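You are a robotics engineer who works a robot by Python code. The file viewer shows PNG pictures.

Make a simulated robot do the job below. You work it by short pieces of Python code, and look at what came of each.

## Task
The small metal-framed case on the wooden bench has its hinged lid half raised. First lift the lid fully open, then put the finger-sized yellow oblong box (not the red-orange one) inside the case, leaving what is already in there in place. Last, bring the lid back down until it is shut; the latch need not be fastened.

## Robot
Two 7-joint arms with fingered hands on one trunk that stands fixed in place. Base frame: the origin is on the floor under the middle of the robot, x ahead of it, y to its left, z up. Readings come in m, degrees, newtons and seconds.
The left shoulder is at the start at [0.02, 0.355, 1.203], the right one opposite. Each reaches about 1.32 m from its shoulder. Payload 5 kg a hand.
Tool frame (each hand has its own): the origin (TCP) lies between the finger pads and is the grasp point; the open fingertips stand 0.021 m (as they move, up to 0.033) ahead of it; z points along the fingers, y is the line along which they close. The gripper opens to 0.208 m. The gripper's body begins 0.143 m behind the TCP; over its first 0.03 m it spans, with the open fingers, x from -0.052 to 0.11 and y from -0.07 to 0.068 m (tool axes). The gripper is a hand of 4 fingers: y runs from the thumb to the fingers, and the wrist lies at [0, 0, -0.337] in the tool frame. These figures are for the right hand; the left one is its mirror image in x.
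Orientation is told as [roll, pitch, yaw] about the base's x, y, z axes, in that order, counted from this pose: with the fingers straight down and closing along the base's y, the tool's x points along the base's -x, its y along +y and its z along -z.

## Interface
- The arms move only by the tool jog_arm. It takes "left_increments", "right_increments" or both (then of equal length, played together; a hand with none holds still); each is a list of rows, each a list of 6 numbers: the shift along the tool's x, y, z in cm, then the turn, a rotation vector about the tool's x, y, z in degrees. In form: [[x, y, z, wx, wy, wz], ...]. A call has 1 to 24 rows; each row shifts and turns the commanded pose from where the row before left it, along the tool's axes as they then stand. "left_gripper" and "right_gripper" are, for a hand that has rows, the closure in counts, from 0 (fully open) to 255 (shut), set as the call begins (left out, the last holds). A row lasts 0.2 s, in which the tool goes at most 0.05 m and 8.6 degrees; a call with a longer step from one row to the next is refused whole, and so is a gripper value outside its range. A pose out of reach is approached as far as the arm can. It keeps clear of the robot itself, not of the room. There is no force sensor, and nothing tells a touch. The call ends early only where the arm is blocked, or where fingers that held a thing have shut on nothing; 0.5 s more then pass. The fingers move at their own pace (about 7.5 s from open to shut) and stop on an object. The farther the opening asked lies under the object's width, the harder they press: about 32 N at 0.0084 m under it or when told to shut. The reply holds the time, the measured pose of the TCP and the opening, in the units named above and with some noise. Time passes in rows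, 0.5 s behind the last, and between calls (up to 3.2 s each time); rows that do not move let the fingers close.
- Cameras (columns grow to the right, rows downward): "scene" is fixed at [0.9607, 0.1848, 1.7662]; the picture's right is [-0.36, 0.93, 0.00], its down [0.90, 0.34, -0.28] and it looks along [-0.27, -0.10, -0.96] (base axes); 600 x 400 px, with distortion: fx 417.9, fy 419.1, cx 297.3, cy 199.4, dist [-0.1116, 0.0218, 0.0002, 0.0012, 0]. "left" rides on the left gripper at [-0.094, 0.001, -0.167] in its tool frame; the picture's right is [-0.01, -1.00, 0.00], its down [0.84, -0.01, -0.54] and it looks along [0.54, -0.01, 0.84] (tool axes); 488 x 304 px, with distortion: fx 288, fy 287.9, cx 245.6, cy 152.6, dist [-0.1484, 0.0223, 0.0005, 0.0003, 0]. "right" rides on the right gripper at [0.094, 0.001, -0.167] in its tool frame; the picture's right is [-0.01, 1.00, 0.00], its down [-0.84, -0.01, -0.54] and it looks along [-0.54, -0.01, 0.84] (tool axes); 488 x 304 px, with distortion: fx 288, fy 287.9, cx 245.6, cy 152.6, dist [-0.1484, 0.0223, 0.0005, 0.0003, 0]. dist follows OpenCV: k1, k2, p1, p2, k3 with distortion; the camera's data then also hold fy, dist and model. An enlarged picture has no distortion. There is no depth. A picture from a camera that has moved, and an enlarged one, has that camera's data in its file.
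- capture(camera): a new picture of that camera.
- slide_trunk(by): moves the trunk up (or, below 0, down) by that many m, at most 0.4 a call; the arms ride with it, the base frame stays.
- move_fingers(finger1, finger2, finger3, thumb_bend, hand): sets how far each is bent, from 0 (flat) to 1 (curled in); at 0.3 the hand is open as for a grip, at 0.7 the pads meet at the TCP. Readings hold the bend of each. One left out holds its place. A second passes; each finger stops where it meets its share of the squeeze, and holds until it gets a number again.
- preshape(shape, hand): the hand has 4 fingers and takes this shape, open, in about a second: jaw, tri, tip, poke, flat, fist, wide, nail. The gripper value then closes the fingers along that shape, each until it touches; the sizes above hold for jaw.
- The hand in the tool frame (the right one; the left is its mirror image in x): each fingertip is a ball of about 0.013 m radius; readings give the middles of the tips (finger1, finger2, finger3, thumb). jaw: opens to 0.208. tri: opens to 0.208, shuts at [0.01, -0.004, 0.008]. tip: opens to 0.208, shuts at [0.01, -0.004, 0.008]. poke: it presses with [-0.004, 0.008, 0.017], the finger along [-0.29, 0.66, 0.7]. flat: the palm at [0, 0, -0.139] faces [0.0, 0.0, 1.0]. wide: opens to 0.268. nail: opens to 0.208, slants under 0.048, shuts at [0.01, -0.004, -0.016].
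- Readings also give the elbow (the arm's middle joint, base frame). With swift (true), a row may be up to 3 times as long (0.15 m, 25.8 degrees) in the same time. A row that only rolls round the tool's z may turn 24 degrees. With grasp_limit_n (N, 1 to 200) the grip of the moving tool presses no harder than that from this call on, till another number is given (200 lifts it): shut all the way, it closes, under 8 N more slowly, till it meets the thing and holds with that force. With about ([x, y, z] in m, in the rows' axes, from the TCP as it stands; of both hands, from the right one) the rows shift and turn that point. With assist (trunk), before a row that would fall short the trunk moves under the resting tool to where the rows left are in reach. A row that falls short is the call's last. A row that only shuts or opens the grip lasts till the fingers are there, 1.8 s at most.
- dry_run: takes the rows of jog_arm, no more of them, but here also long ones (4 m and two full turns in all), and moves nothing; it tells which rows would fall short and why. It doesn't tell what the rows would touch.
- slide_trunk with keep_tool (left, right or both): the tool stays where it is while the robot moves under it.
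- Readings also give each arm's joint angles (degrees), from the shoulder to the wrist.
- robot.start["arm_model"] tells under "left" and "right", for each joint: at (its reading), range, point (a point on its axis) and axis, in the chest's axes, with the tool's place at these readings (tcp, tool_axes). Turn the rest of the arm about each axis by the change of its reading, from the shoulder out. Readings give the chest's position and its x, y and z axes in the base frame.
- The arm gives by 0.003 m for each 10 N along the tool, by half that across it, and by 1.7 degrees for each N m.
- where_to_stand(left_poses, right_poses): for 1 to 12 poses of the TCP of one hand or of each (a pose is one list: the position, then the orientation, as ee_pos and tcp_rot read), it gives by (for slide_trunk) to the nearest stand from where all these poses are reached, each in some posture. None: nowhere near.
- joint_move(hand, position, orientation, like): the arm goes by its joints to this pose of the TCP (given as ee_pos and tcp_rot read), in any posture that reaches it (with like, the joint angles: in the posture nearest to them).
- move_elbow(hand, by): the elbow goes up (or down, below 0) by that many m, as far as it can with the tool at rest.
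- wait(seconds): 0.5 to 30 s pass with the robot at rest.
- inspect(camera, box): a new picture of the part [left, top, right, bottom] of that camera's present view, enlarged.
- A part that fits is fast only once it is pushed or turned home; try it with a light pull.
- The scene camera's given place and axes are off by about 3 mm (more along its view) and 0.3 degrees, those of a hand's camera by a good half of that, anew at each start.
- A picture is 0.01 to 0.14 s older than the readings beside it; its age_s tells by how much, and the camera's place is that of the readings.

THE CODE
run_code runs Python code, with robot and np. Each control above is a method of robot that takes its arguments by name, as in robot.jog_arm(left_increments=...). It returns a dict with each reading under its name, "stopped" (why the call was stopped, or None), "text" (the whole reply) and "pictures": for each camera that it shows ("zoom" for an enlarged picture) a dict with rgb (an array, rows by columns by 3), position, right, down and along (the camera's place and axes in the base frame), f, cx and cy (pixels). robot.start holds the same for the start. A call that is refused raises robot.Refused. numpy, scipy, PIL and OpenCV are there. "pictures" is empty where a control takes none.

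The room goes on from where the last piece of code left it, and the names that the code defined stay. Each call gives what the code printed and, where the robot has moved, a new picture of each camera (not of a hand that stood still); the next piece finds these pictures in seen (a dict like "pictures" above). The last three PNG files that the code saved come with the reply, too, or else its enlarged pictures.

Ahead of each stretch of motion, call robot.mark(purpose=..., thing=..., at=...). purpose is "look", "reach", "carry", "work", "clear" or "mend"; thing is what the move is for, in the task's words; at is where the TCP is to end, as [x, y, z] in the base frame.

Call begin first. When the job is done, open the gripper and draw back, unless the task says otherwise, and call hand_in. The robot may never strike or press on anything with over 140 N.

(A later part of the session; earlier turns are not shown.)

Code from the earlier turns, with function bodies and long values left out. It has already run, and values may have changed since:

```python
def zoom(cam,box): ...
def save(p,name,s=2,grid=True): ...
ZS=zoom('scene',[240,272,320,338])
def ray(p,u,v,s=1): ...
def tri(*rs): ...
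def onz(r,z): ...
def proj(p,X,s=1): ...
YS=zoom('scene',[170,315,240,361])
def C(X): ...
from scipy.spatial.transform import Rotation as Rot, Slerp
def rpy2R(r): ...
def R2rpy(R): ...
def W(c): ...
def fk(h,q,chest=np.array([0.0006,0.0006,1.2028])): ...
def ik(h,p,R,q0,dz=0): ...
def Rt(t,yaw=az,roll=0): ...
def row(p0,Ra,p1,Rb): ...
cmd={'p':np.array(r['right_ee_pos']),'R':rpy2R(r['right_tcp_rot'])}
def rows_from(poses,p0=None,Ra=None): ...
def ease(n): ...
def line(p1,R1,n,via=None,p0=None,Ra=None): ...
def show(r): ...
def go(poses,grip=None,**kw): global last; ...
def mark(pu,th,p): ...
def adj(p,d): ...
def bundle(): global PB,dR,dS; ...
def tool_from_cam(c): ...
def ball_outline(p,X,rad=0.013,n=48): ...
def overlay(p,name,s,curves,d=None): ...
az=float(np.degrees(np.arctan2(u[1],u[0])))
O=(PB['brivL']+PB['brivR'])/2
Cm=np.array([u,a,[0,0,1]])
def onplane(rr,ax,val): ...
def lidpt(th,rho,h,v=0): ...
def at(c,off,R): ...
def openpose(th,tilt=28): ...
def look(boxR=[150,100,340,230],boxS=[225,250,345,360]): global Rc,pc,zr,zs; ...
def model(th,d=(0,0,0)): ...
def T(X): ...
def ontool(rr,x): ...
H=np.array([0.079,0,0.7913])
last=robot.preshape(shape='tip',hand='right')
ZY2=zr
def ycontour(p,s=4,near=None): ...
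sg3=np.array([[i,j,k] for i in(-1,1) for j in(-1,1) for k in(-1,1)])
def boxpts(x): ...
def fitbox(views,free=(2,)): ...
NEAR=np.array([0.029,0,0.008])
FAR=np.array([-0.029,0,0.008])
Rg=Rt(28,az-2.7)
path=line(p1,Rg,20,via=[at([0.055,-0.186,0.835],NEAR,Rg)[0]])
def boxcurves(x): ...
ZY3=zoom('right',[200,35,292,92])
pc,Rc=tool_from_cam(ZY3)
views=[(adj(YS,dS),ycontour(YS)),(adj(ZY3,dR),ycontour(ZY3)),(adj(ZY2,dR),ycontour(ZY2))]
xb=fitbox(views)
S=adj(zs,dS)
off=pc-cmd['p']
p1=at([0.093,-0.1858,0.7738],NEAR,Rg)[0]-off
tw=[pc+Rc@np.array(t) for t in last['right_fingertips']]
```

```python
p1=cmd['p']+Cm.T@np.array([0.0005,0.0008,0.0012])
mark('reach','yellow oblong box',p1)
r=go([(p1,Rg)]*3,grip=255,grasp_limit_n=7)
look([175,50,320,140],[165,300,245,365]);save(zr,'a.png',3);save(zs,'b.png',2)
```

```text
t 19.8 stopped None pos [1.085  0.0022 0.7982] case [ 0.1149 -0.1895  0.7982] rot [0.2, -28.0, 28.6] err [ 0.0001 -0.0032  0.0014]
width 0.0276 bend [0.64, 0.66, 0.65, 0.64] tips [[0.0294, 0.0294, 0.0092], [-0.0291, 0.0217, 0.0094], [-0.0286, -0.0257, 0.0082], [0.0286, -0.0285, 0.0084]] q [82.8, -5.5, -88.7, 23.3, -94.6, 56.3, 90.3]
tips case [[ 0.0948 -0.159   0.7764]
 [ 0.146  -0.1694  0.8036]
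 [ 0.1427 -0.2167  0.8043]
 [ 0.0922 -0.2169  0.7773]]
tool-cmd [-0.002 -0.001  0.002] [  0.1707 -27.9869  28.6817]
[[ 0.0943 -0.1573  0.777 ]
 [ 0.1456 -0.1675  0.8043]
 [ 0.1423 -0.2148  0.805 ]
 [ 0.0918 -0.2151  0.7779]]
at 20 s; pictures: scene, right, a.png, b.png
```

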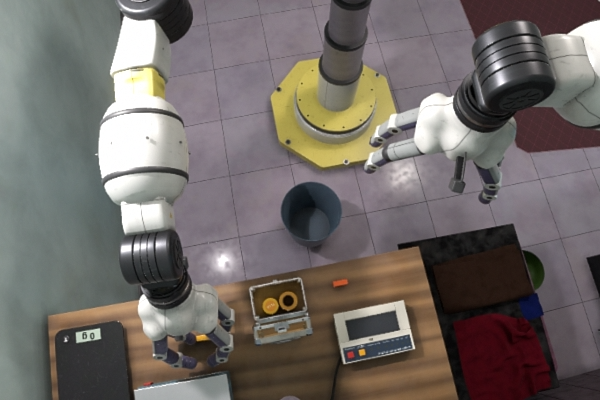

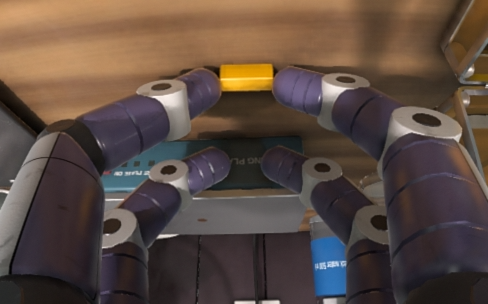

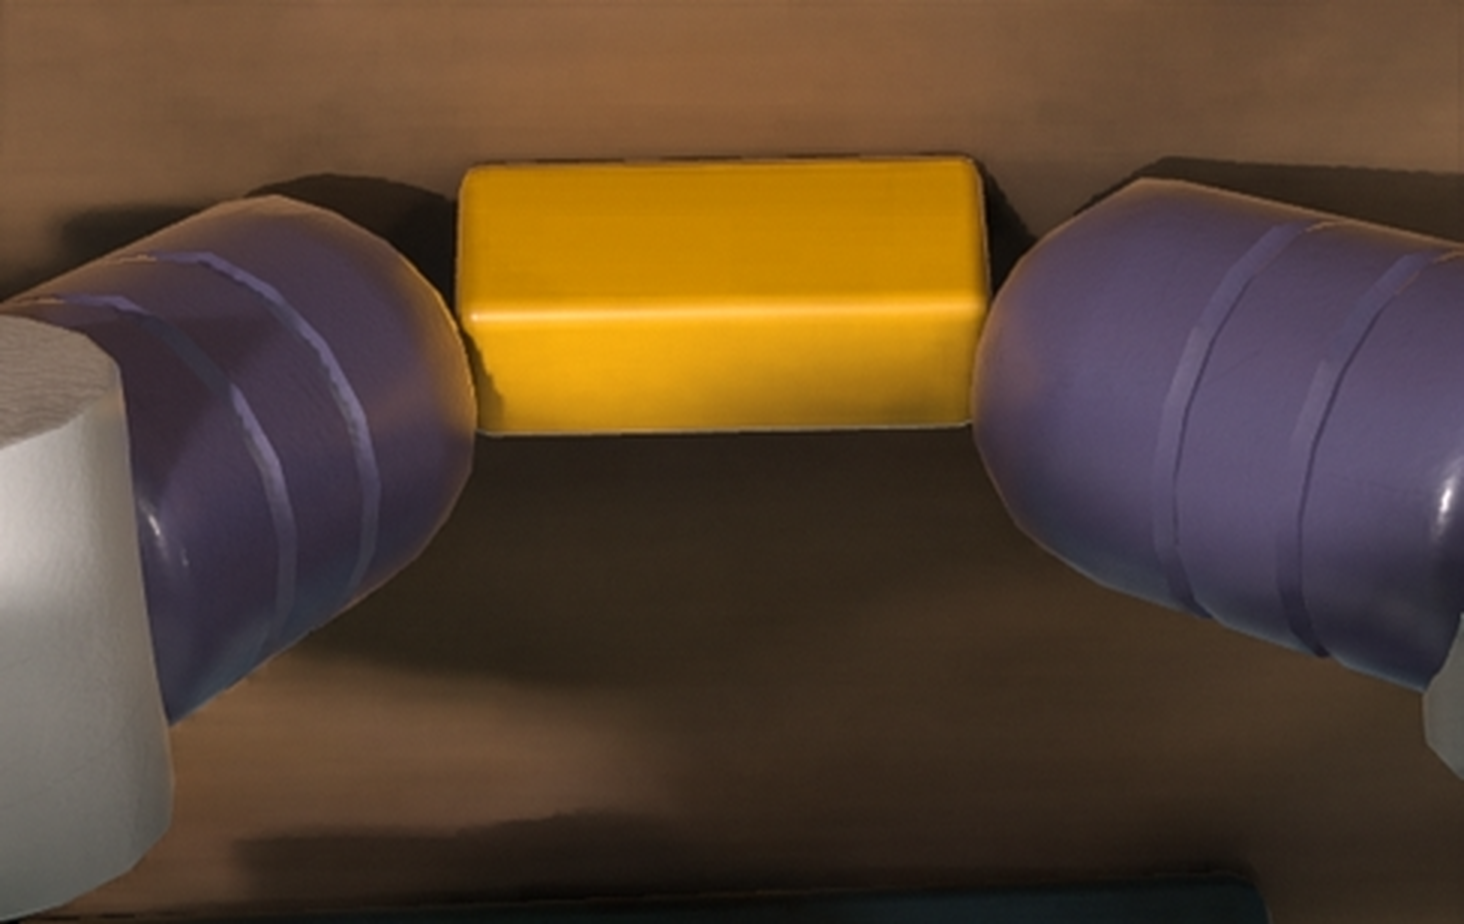

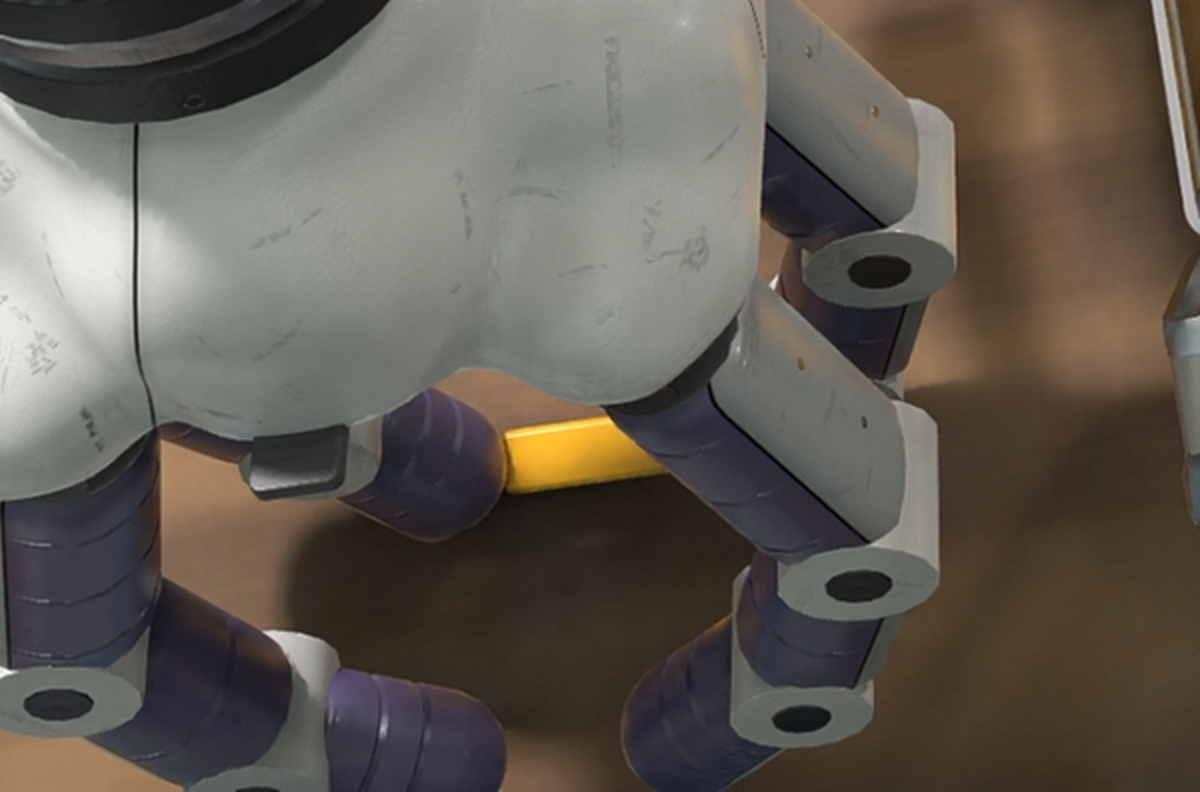

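```python
p0=cmd['p'].copy()
path=[(p0+Cm.T@np.array(d),Rg) for d in [(0,0,0.0),(0,0,0.003),(0,0,0.008),(-0.001,0,0.015),(-0.004,0,0.023),(-0.008,0.001,0.030)]]
mark('carry','yellow oblong box',path[-1][0])
r=go(path)
look([175,50,320,140],[165,300,245,365]);save(zr,'a.png',3);save(zs,'b.png',2)
```

```text
t 21.6 stopped None pos [ 1.0769 -0.0008  0.8257] case [ 0.1064 -0.1879  0.8257] rot [-0.1, -28.0, 28.7] err [-0.0007 -0.0028 -0.0011]
width 0.0184 bend [0.64, 0.71, 0.7, 0.65] tips [[0.0297, 0.0282, 0.0086], [-0.0289, 0.0082, 0.0096], [-0.0293, -0.0131, 0.0077], [0.0288, -0.0257, 0.0082]] q [84.7, -1.7, -89.7, 31.5, -95.8, 57.7, 95.4]
tips case [[ 0.0857 -0.1586  0.8041]
 [ 0.1368 -0.1812  0.8308]
 [ 0.1352 -0.2024  0.8327]
 [ 0.0836 -0.2125  0.805 ]]
tool-cmd [-0.0018  0.001  -0.0007] [ -0.0986 -28.0116  28.7736]
[[ 0.0859 -0.1556  0.8045]
 [ 0.1371 -0.178   0.8312]
 [ 0.1355 -0.1993  0.8331]
 [ 0.0839 -0.2094  0.8054]]
at 22 s; pictures: scene, right, a.png, b.png
```

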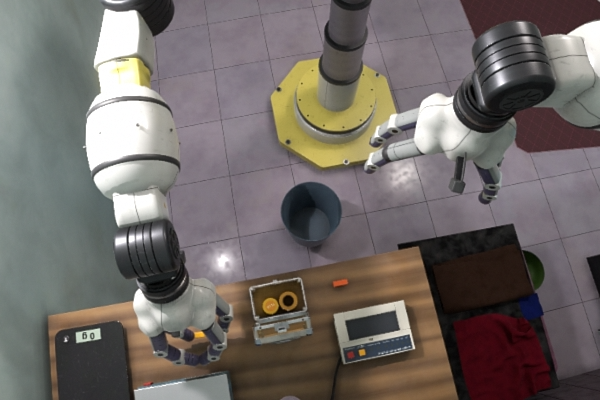

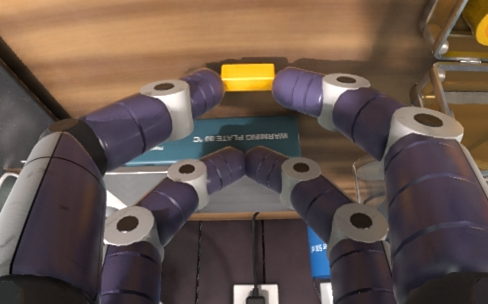

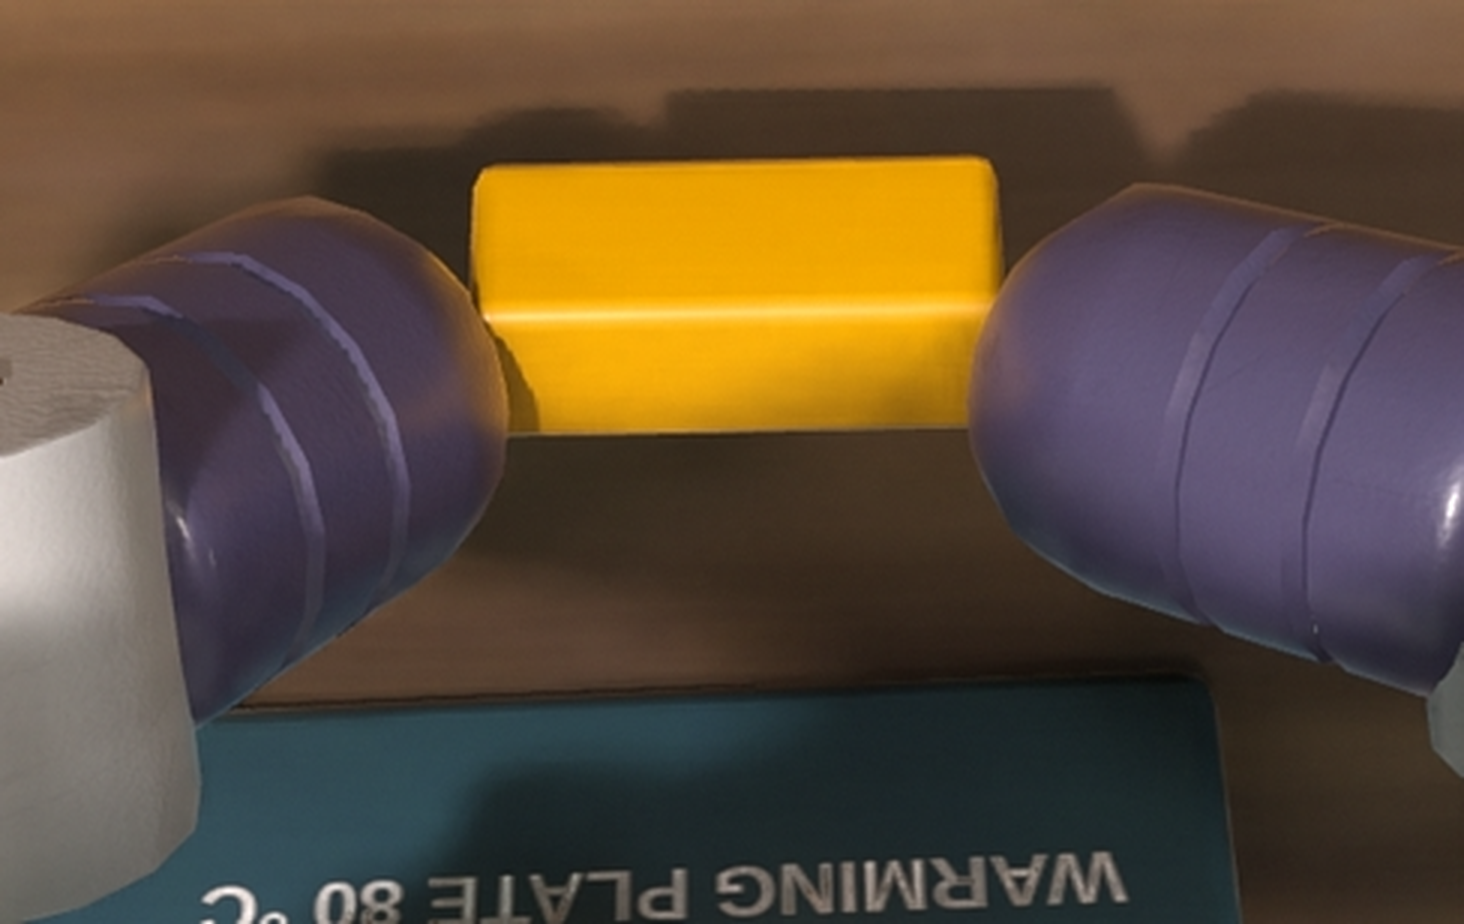

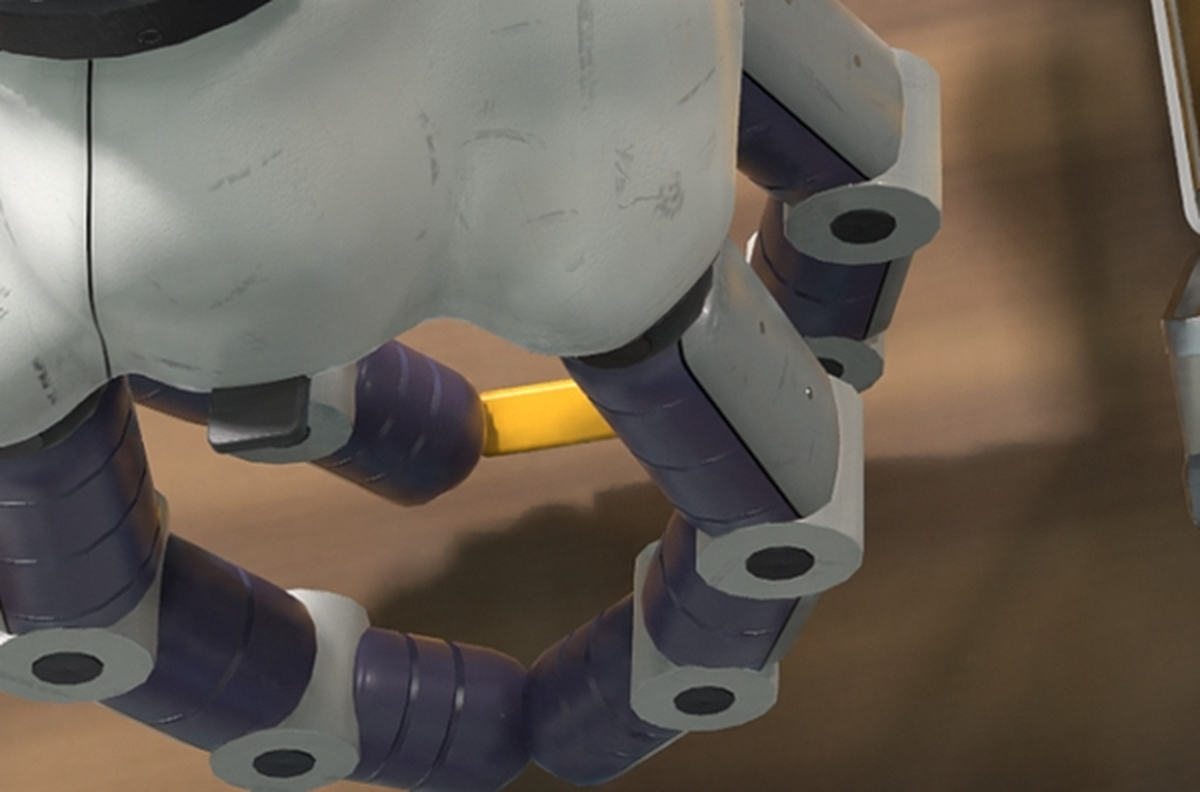

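```python
from scipy.optimize import minimize
def sdbox(P,lo,hi):
    lo=np.array(lo);hi=np.array(hi);q=np.abs(P-(lo+hi)/2)-(hi-lo)/2
    return np.linalg.norm(np.maximum(q,0),axis=1)+np.minimum(q.max(1),0)
def sdcyl(P,c,rad,top):
    q=np.c_[np.linalg.norm(P[:,:2]-c,axis=1)-rad,P[:,2]-top]
    return np.linalg.norm(np.maximum(q,0),axis=1)+np.minimum(q.max(1),0)
def tolid(P,th):
    t=np.radians(th);d=P-H;return np.c_[d@[-np.cos(t),0,np.sin(t)],d[:,1],d@[np.sin(t),0,np.cos(t)]]
def sds(P,th=100):
    L=tolid(P,th)
    return {'front':sdbox(P,[0,-0.063,0.7],[0.0035,0.062,0.791]),'back':sdbox(P,[0.075,-0.063,0.7],[0.079,0.062,0.791]),
    'sR':sdbox(P,[0,-0.063,0.7],[0.079,-0.059,0.791]),'sL':sdbox(P,[0,0.0578,0.7],[0.079,0.062,0.791]),
    'pR':sdcyl(P,[0.008,-0.055],0.0055,0.79),'pL':sdcyl(P,[0.008,0.0536],0.0055,0.79),
    'flux':sdcyl(P,[0.0508,-0.0209],0.018,0.7865),'tape':sdcyl(P,[0.0476,0.0211],0.021,0.783),'floor':P[:,2]-0.763,
    'lid':sdbox(L,[0,-0.063,0],[0.08,0.062,0.038]),'latch':sdbox(L,[0.08,-0.011,0.005],[0.109,0.009,0.018])}
def handpts(yn,yf):
    P=[];Rr=[]
    for x,y in ((0.029,yn),(-0.029,yf)):
        for s in (1,-1):
            b=np.array([x,s*y,0.0083]);d=b+[0,s*0.0255,-0.0245];p=np.array([x,s*(0.058+0.5*y),-0.066]);m=np.array([x,s*0.05,-0.13])
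            for t in np.linspace(0,1,7): P+=[b+(d-b)*t,d+(p-d)*t,p+(m-p)*t];Rr+=[0.013,0.0145,0.016]
            for t in np.linspace(0,2*np.pi,12):
                for w in (-0.0145,0.0145): P.append(d+[w,0.014*np.cos(t),0.014*np.sin(t)]);Rr.append(0)
            for w in (-0.006,0.006): P+=[b+[w,-s*0.002,0.0155],b+[w,s*0.012,0.008]];Rr+=[0,0]
    return np.array(P),np.array(Rr)
bx=np.array([[i*0.0058,j,k] for i in(-1,1) for j in np.linspace(-0.0168,0.0168,7) for k in(-0.0165,-0.0027)])@Rt(28,0)+NEAR
HP=[handpts(0.027,0.011),handpts(0.032,0.032)]
allP=np.vstack([HP[0][0],HP[1][0],bx]);allR=np.r_[HP[0][1],HP[1][1],np.zeros(len(bx))]
def Rcase(t,roll,yaw): return Rot.from_euler('xz',[roll,yaw],degrees=True).as_matrix()@Rt(t,0)
def clear(x,det=False):
    Pq=(allP-NEAR)@Rcase(*x[3:]).T+x[:3]/1000;d={k:(v-allR).min()*1000 for k,v in sds(Pq).items()}
    return {k:round(float(v),1) for k,v in d.items()} if det else np.array(list(d.values()))
for mg in (1.0,2.0):
  for v0,r0,rb in ((5,0,0.01),(5,8,20),(-5,12,20)):
    s=minimize(lambda x:x[2]+0.005*(x[3]-28)**2,[18,v0,800,25,r0,0],constraints={'type':'ineq','fun':lambda x:clear(x)-mg},bounds=[(10,30),(-25,25),(770,820),(12,32),(-rb,rb),(-15,15)],method='SLSQP')
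    B_=(bx-NEAR)@Rcase(*s.x[3:]).T+s.x[:3]/1000
    print(mg,s.x.round(1),'low',B_[:,2].min().round(4),clear(s.x,True))
```

```text
1.0 [ 18.3  -1.5 794.2  32.    0.    0.6] low 0.7773 {'front': 1.0, 'back': 17.8, 'sR': 4.3, 'sL': 5.3, 'pR': 1.2, 'pL': 1.9, 'flux': 1.5, 'tape': 1.0, 'floor': 14.3, 'lid': 1.8, 'latch': 36.7}
1.0 [ 18.2   0.9 793.6  31.2   1.7   1. ] low 0.7764 {'front': 1.0, 'back': 15.6, 'sR': 2.2, 'sL': 6.0, 'pR': 1.0, 'pL': 1.2, 'flux': 1.0, 'tape': 1.0, 'floor': 13.1, 'lid': 1.0, 'latch': 36.6}
1.0 [ 18.2   0.9 793.6  31.2   1.7   1. ] low 0.7764 {'front': 1.0, 'back': 15.6, 'sR': 2.2, 'sL': 6.0, 'pR': 1.0, 'pL': 1.2, 'flux': 1.0, 'tape': 1.0, 'floor': 13.1, 'lid': 1.0, 'latch': 36.6}
2.0 [ 18.3  -1.4 795.6  31.2   0.    0. ] low 0.7788 {'front': 2.0, 'back': 18.5, 'sR': 5.9, 'sL': 6.9, 'pR': 2.2, 'pL': 3.1, 'flux': 2.0, 'tape': 2.0, 'floor': 15.8, 'lid': 2.0, 'latch': 36.0}
2.0 [ 18.3  -1.7 795.6  31.3   0.1   0.1] low 0.7787 {'front': 2.0, 'back': 18.5, 'sR': 5.7, 'sL': 6.9, 'pR': 2.0, 'pL': 3.3, 'flux': 2.0, 'tape': 2.0, 'floor': 15.7, 'lid': 2.0, 'latch': 35.9}
2.0 [ 18.3  -1.7 795.6  31.3   0.1   0.1] low 0.7787 {'front': 2.0, 'back': 18.5, 'sR': 5.7, 'sL': 6.9, 'pR': 2.0, 'pL': 3.3, 'flux': 2.0, 'tape': 2.0, 'floor': 15.7, 'lid': 2.0, 'latch': 35.9}
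at 22 s; pictures: none, as the robot has not moved
```

```python
Rp=Rt(31,az)
def pathclear(path,th=100,P=None,Rr=None):
    P=allP if P is None else P;Rr=allR if Rr is None else Rr
    out=[]
    for p,R in path:
        Pq=((P@R.T+p)-O)@Cm.T;d={k:(v-Rr).min()*1000 for k,v in sds(Pq,th).items()};k=min(d,key=d.get);out.append((k,round(float(d[k]))))
    return out
p1=at([0.014,-0.0025,0.820],NEAR,Rp)[0]
path=line(p1,Rp,12,via=[at([0.02,-0.178,0.835],NEAR,Rp)[0],at([0.0,-0.06,0.84],NEAR,Rp)[0]])
pcl=pathclear(path);print(pcl);assert min(x[1] for x in pcl)>=8
mark('carry','yellow oblong box',p1)
r=go(path)
look([130,20,360,170],[230,260,330,350])
tw=[pc+Rc@np.array(t) for t in last['right_fingertips']]
overlay(zr,'a.png',3,model(100)+[ball_outline(zr,X) for X in tw],dR);overlay(zs,'b.png',2,model(100)+[ball_outline(zs,X) for X in tw],dS)
```

```text
[('floor', 30), ('floor', 35), ('lid', 33), ('lid', 24), ('lid', 13), ('lid', 12), ('lid', 12), ('lid', 15), ('lid', 16), ('lid', 14), ('lid', 12), ('lid', 10)]
t 24.3 stopped None pos [0.919  0.1161 0.8393] case [ 0.033  -0.0057  0.8393] rot [0.1, -30.9, 31.9] err [ 0.0001 -0.0036 -0.0025]
width 0.0184 bend [0.64, 0.71, 0.7, 0.65] tips [[0.0297, 0.0282, 0.0086], [-0.0289, 0.0082, 0.0096], [-0.0293, -0.0131, 0.0077], [0.0288, -0.0257, 0.0082]] q [86.9, 6.7, -94.7, 70.1, -109.7, 58.5, 127.9]
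tips case [[ 0.0117  0.0224  0.8167]
 [ 0.0626  0.0028  0.8459]
 [ 0.0622 -0.0185  0.8477]
 [ 0.0127 -0.0315  0.8174]]
tool-cmd [-0.0018 -0.0007 -0.0012] [  0.1469 -31.0978  31.7569]
[[ 0.0118  0.0249  0.8179]
 [ 0.0626  0.0051  0.8473]
 [ 0.0621 -0.0162  0.8491]
 [ 0.0126 -0.029   0.8186]]
at 24 s; pictures: scene, right, a.png, b.png
```

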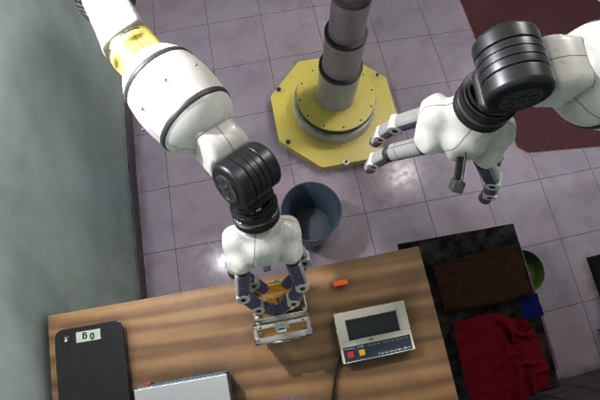

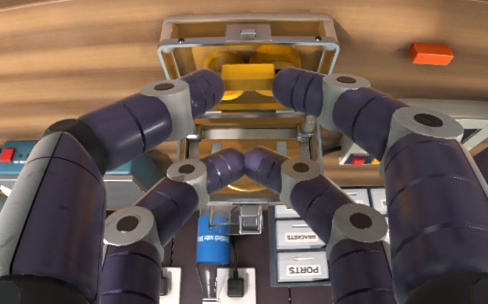

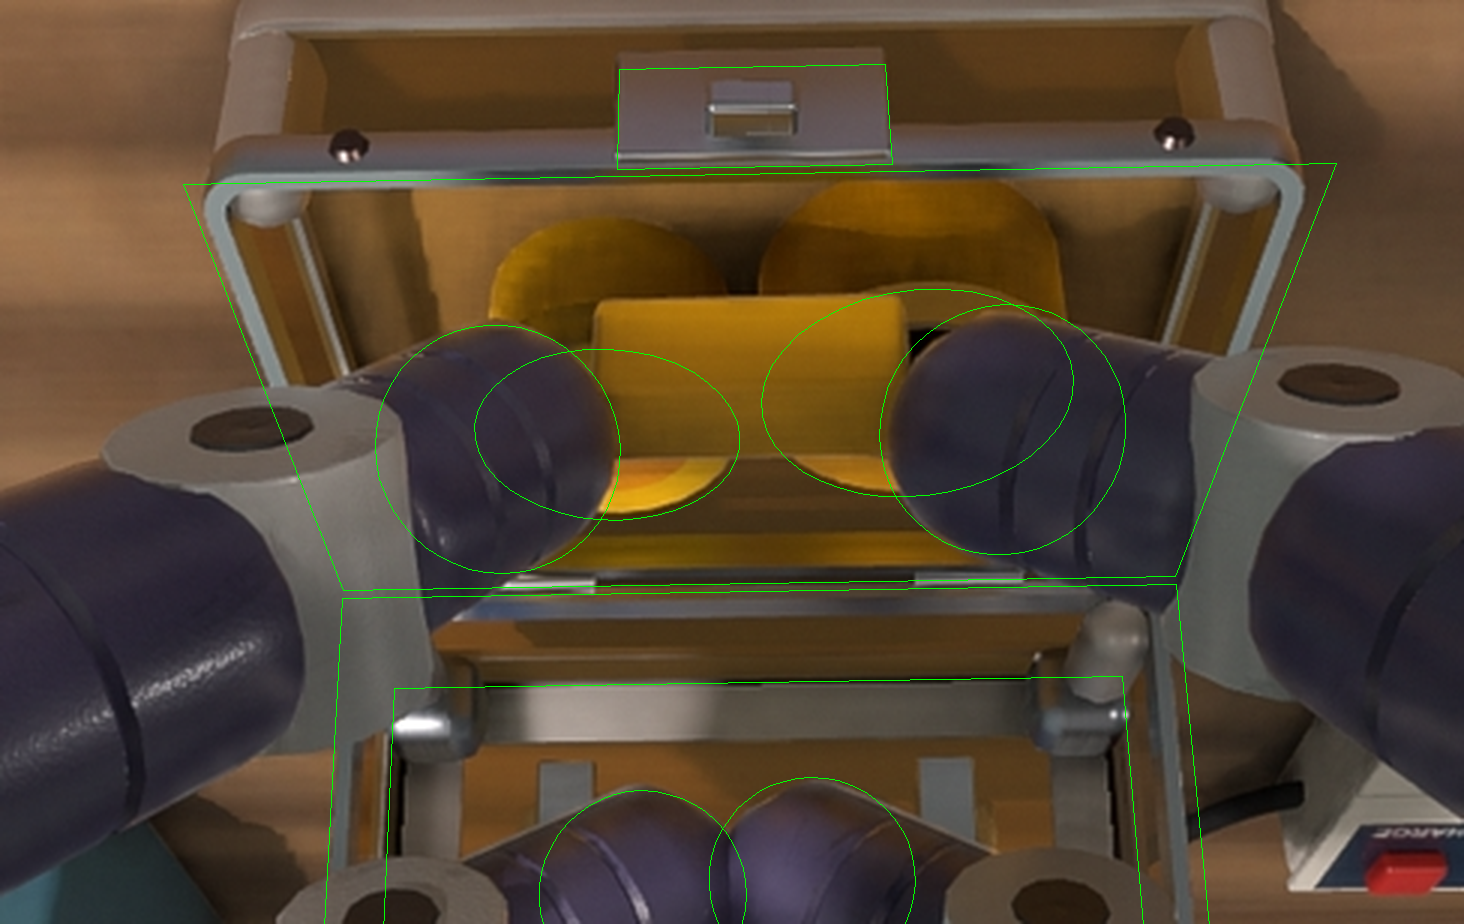

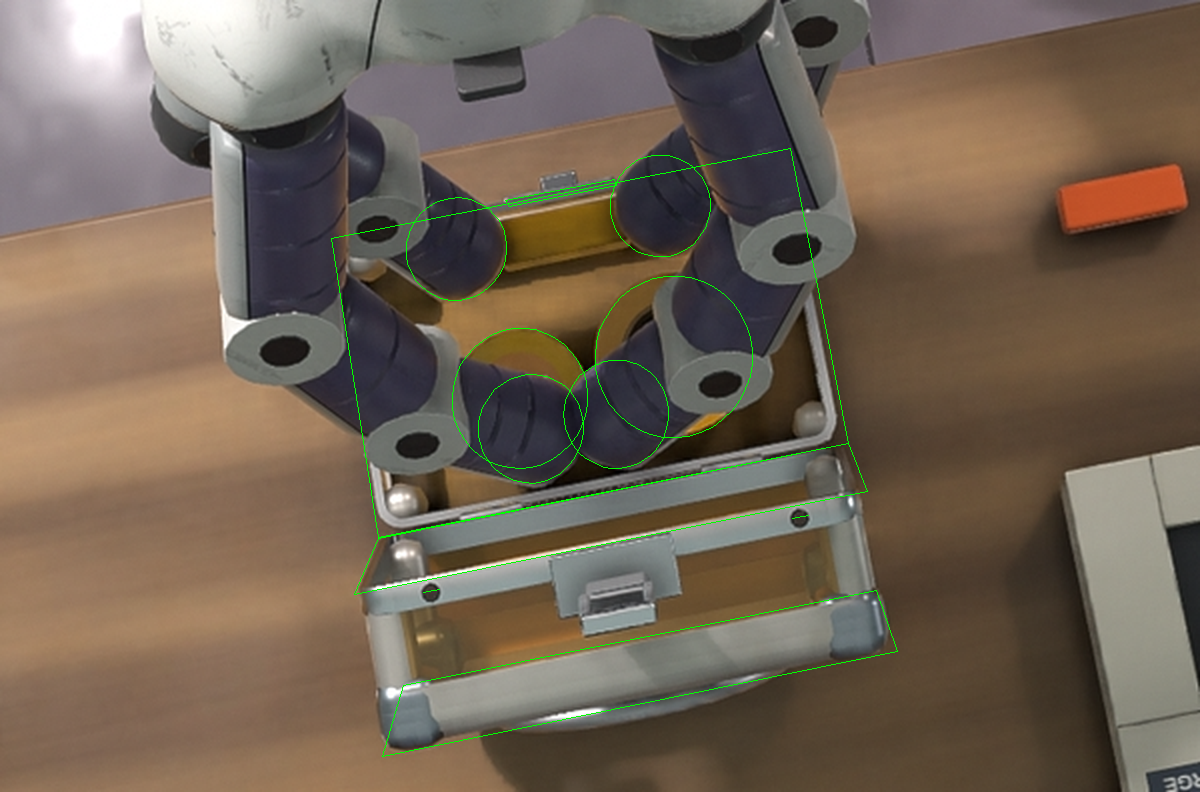

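```python
p0=cmd['p'].copy();p1=p0+Cm.T@np.array([0.0060,0.0003,-0.0243])
mark('carry','yellow oblong box',p1)
r=go(line(p1,Rp,6,via=[p0+Cm.T@np.array([0.0055,0,-0.008])]))
look([130,20,360,170],[230,260,330,350])
tw=[pc+Rc@np.array(t) for t in last['right_fingertips']]
overlay(zr,'a.png',3,model(100),dR);overlay(zs,'b.png',2,model(100)+[ball_outline(zs,X) for X in tw],dS)
```

```text
t 25.9 stopped None pos [0.9243 0.1201 0.8173] case [ 0.0396 -0.005   0.8173] rot [0.2, -31.0, 31.3] err [ 0.0005 -0.003  -0.0002]
width 0.0184 bend [0.64, 0.71, 0.7, 0.65] tips [[0.0297, 0.0282, 0.0086], [-0.0289, 0.0082, 0.0096], [-0.0293, -0.0131, 0.0077], [0.0288, -0.0257, 0.0082]] q [85.3, 5.6, -95.1, 67.9, -110.5, 57.2, 127.6]
tips case [[ 0.0186  0.0233  0.7947]
 [ 0.0693  0.0031  0.824 ]
 [ 0.0686 -0.0182  0.8258]
 [ 0.0191 -0.0306  0.7954]]
tool-cmd [-0.0012 -0.0004 -0.0006] [  0.2539 -31.1622  31.4763]
[[ 0.0186  0.0256  0.7943]
 [ 0.0692  0.0056  0.8237]
 [ 0.0686 -0.0157  0.8255]
 [ 0.0192 -0.0283  0.7949]]
at 26 s; pictures: scene, right, a.png, b.png
```

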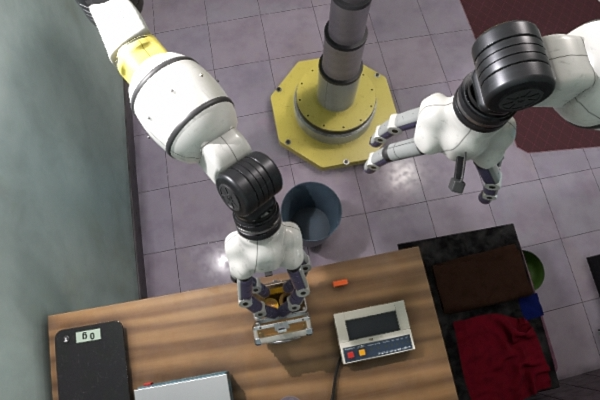

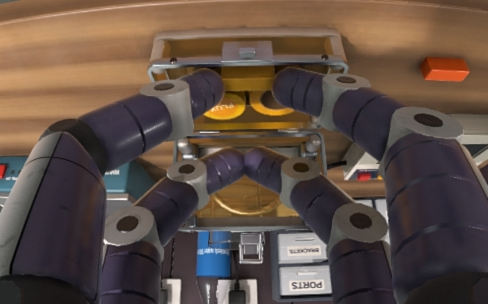

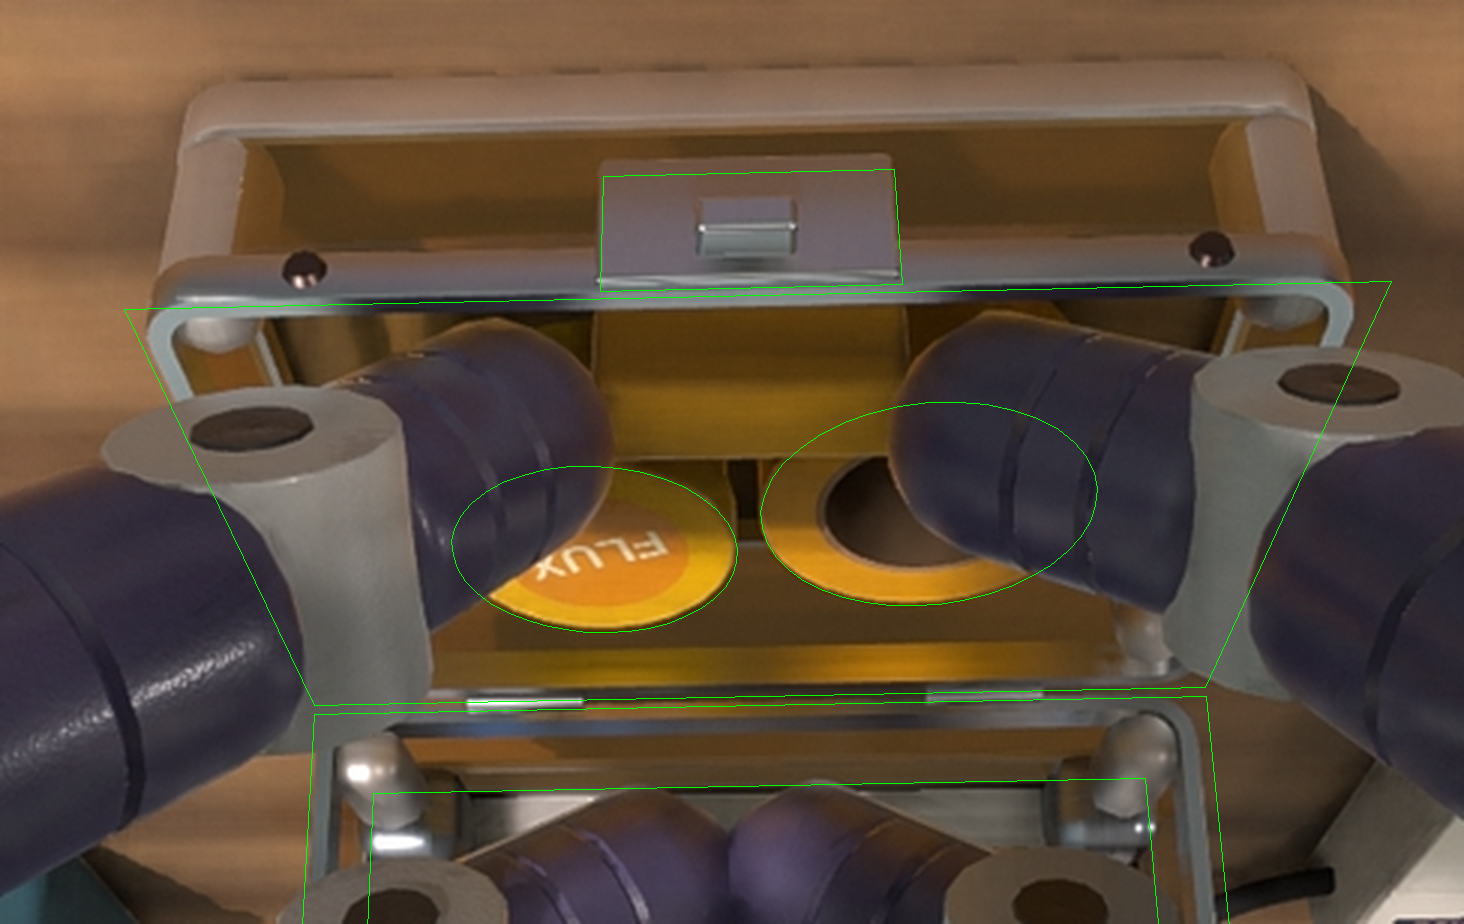

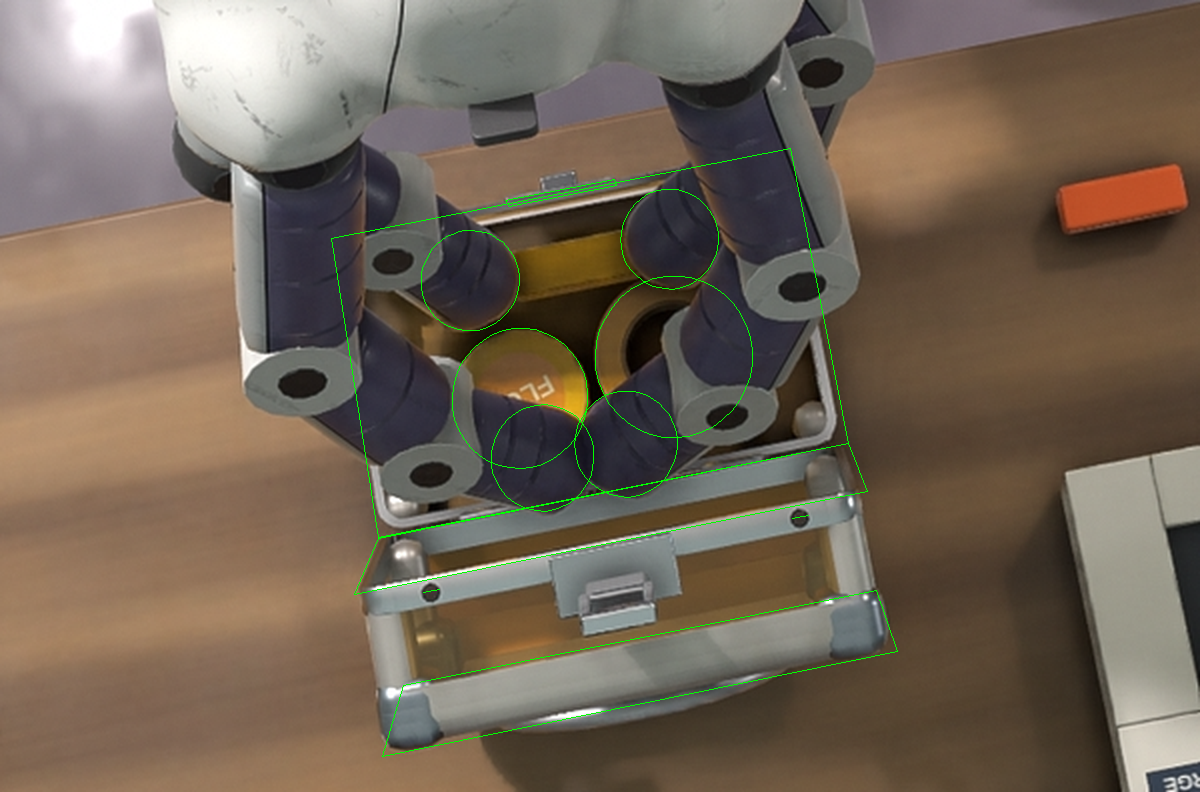

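```python
mark('clear','yellow oblong box',cmd['p'])
r=go([(cmd['p'],Rp)]*2,grip=207)
look([130,20,360,170],[230,260,330,350])
overlay(zr,'a.png',3,model(100),dR);overlay(zs,'b.png',2,model(100),dS)
```

```text
t 27.1 stopped None pos [0.9244 0.12   0.8173] case [ 0.0396 -0.0052  0.8173] rot [0.2, -31.0, 31.3] err [ 0.0006 -0.0031 -0.0002]
width 0.0391 bend [0.62, 0.62, 0.63, 0.62] tips [[0.0293, 0.0325, 0.0085], [-0.0296, 0.0319, 0.009], [-0.0291, -0.0322, 0.0082], [0.0289, -0.0318, 0.0075]] q [85.3, 5.6, -95.1, 67.9, -110.5, 57.2, 127.6]
tips case [[ 0.019   0.0275  0.795 ]
 [ 0.0697  0.0267  0.8249]
 [ 0.0687 -0.0374  0.8252]
 [ 0.0186 -0.0368  0.7959]]
tool-cmd [-0.0011 -0.0006 -0.0005] [  0.2335 -31.1668  31.4892]
[[ 0.0189  0.0297  0.7946]
 [ 0.0695  0.0291  0.8247]
 [ 0.0688 -0.035   0.8249]
 [ 0.0188 -0.0346  0.7955]]
at 27 s; pictures: scene, right, a.png, b.png
```

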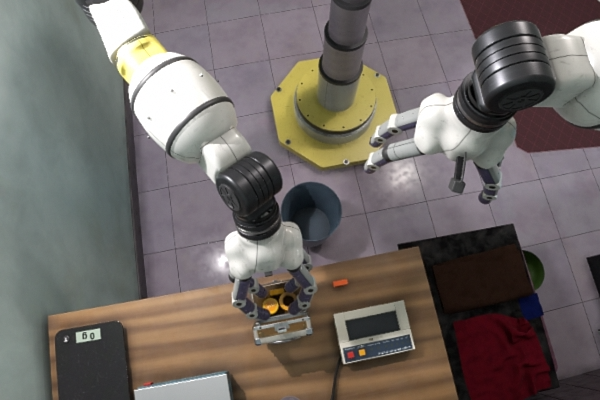

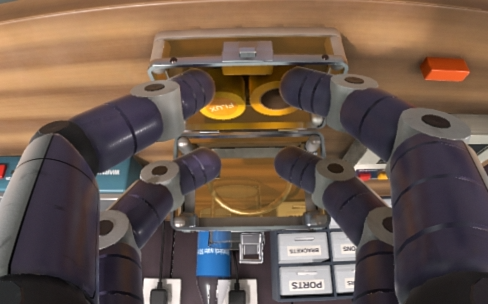

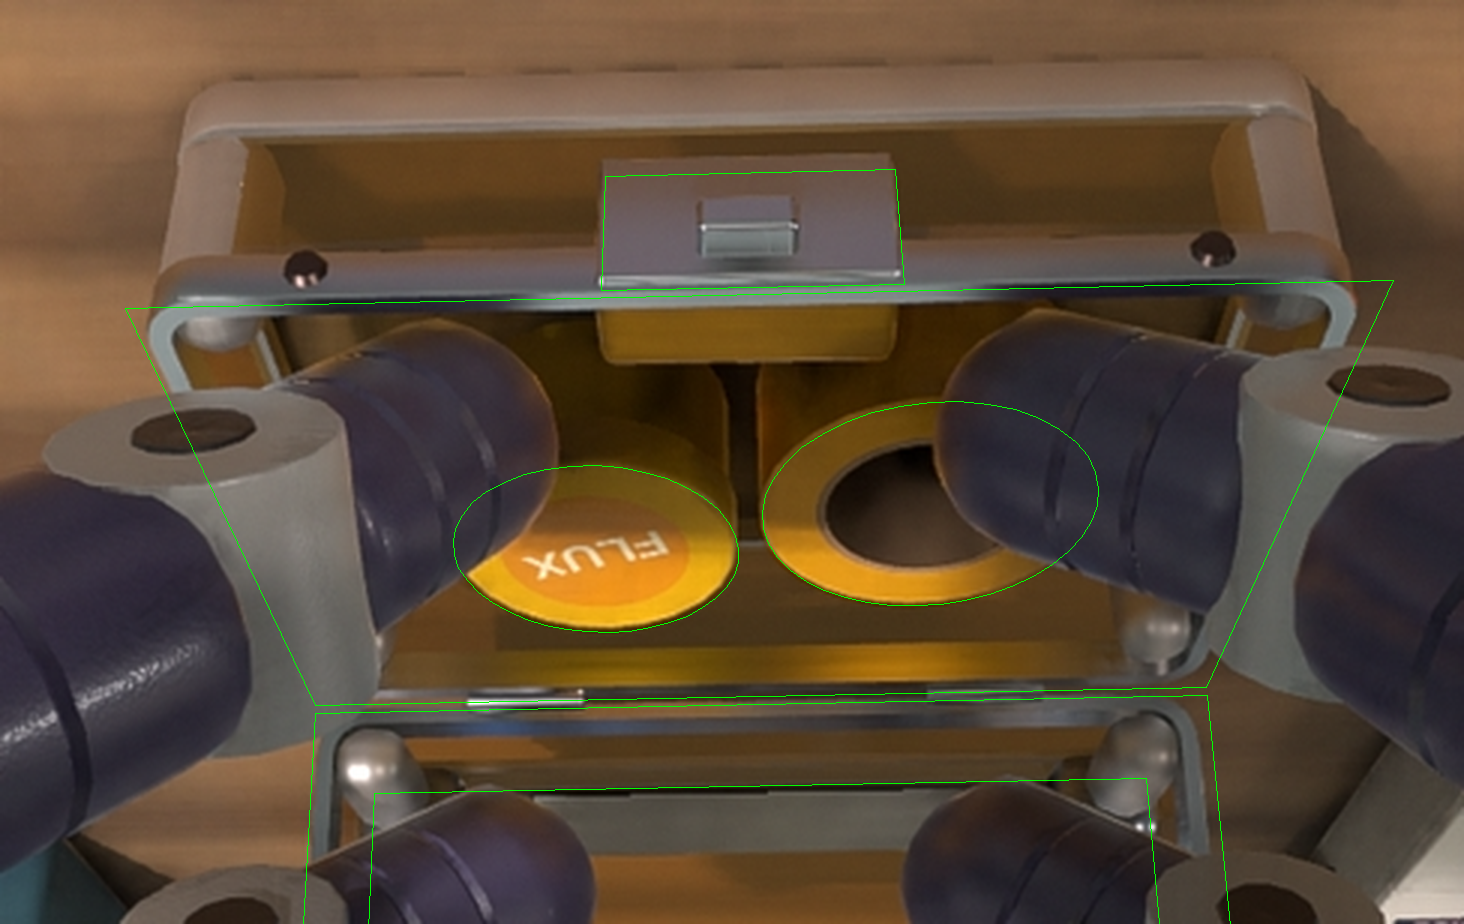

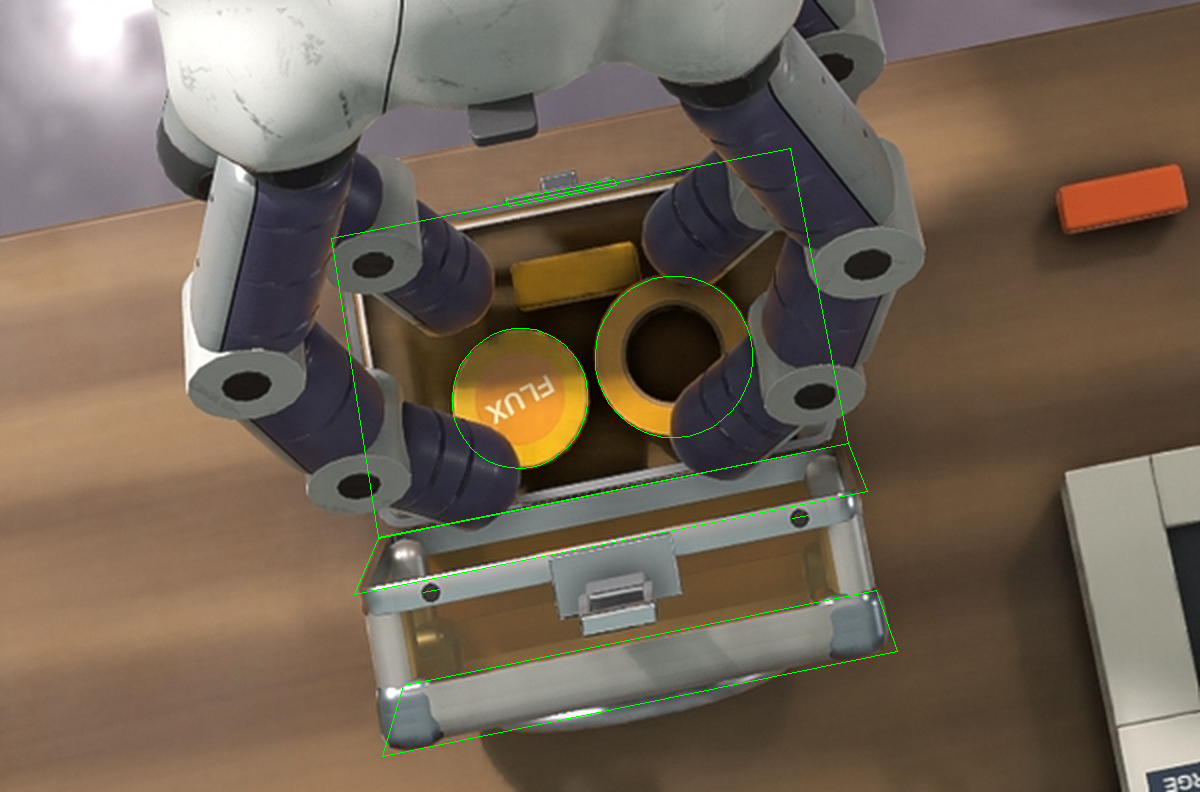

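```python
GR=(0.058,0.018)
NEARW=np.array([0.029,0,0.008])
def tilt_of(th): return float(np.interp(100-th,[0,35,45,55,65,100],[28,63,70,73.5,75,75]))
def closepose(th): return at(lidpt(th,GR[0],GR[1],-0.0005),NEARW,Rt(tilt_of(th),az))
up=at([0.012,-0.001,0.835],NEAR,Rt(30,az))
ths=list(np.linspace(100,0,21))
poses=[up]+[closepose(t) for t in ths]
print(robot.dry_run(right_increments=rows_from(poses))['text'])
q=np.array(last['right_joint angles'])
for t,(p,R) in zip([None]+ths,poses):
    q,e=ik('right',p,R,q);print(t,C(p),q,e)
zt=zoom('right',[300,60,488,220]);zt2=zoom('scene',[250,280,430,400])
save(zt,'a.png',2);save(zt2,'b.png',2)
print('bench edge',C(onz(ray(adj(ZS,dS),420,57,2),0.76)))
```

```text
right hand would fall short: row 11, 12, 13, 14, 15, 16, 17, 18, 19, 20, 21, 22 (row 11: joint 5, 7 at its end (1 is at the shoulder); short by 0.008 m and 5.0 degrees; another posture of the arm reaches the last pose; with assist the robot looks for a place from which the rows are in reach)
right fingertips at the last pose, as now bent (base frame): [[0.889, 0.139, 0.809], [0.903, 0.147, 0.865], [0.936, 0.092, 0.865], [0.923, 0.084, 0.809]]
None [ 0.0331 -0.001   0.8564] [  88.    6.  -94.   70. -108.   61.  127.] 0.0
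100.0 [ 0.1286 -0.0005  0.866 ] [  87.  -10.  -89.   37. -101.   62.  108.] 0.0
95.0 [ 0.122  -0.0005  0.87  ] [  87.   -4.  -91.   50. -106.   57.  116.] 0.0
90.0 [ 0.1149 -0.0005  0.8735] [  86.    1.  -92.   59. -112.   53.  124.] 0.0
85.0 [ 0.1076 -0.0005  0.8763] [  86.    4.  -93.   66. -120.   50.  131.] 0.0
80.0 [ 0.1001 -0.0005  0.8784] [  84.    7.  -93.   72. -128.   47.  138.] 0.0
75.0 [ 0.0924 -0.0005  0.88  ] [  82.   10.  -92.   77. -138.   46.  145.] 0.0
70.0 [ 0.0847 -0.0005  0.8808] [  79.   12.  -91.   81. -148.   45.  150.] 0.0
65.0 [ 0.0768 -0.0005  0.8809] [  75.   14.  -89.   84. -158.   44.  155.] 0.0
60.0 [ 0.0698 -0.0005  0.8803] [  69.   15.  -83.   86. -164.   44.  153.] 0.32
55.0 [ 0.0629 -0.0005  0.8791] [  54.   12.  -62.   87. -164.   45.  129.] 1.81
50.0 [ 0.057  -0.0005  0.8773] [  39.    3.  -40.   88. -164.   45.  104.] 2.27
45.0 [ 0.0513 -0.0005  0.8751] [  25.  -15.  -18.   89. -164.   45.   71.] 2.24
40.0 [ 0.0463 -0.0005  0.8725] [  22.  -23.   -9.   90. -164.   46.   58.] 2.05
35.0 [ 0.0416 -0.0005  0.8694] [  21.  -23.  -10.   90. -164.   45.   58.] 1.79
30.0 [ 0.0375 -0.0005  0.866 ] [  20.  -23.  -10.   91. -164.   45.   58.] 1.74
25.0 [ 0.0338 -0.0005  0.8622] [  20.  -23.  -10.   91. -164.   45.   58.] 1.67
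20.0 [ 0.0304 -0.0005  0.8581] [  19.  -23.  -10.   92. -164.   45.   57.] 1.6
15.0 [ 0.0274 -0.0005  0.8538] [  19.  -23.  -10.   92. -164.   45.   57.] 1.53
10.0 [ 0.0248 -0.0005  0.8492] [  18.  -23.  -10.   92. -164.   44.   57.] 1.45
5.0 [ 0.0226 -0.0005  0.8444] [  18.  -23.  -10.   92. -164.   44.   57.] 1.37
0.0 [ 0.0208 -0.0005  0.8394] [  17.  -23.  -10.   92. -164.   44.   56.] 1.29
bench edge [-0.02   -0.0246  0.76  ]
at 27 s; pictures: scene, a.png, b.png
```

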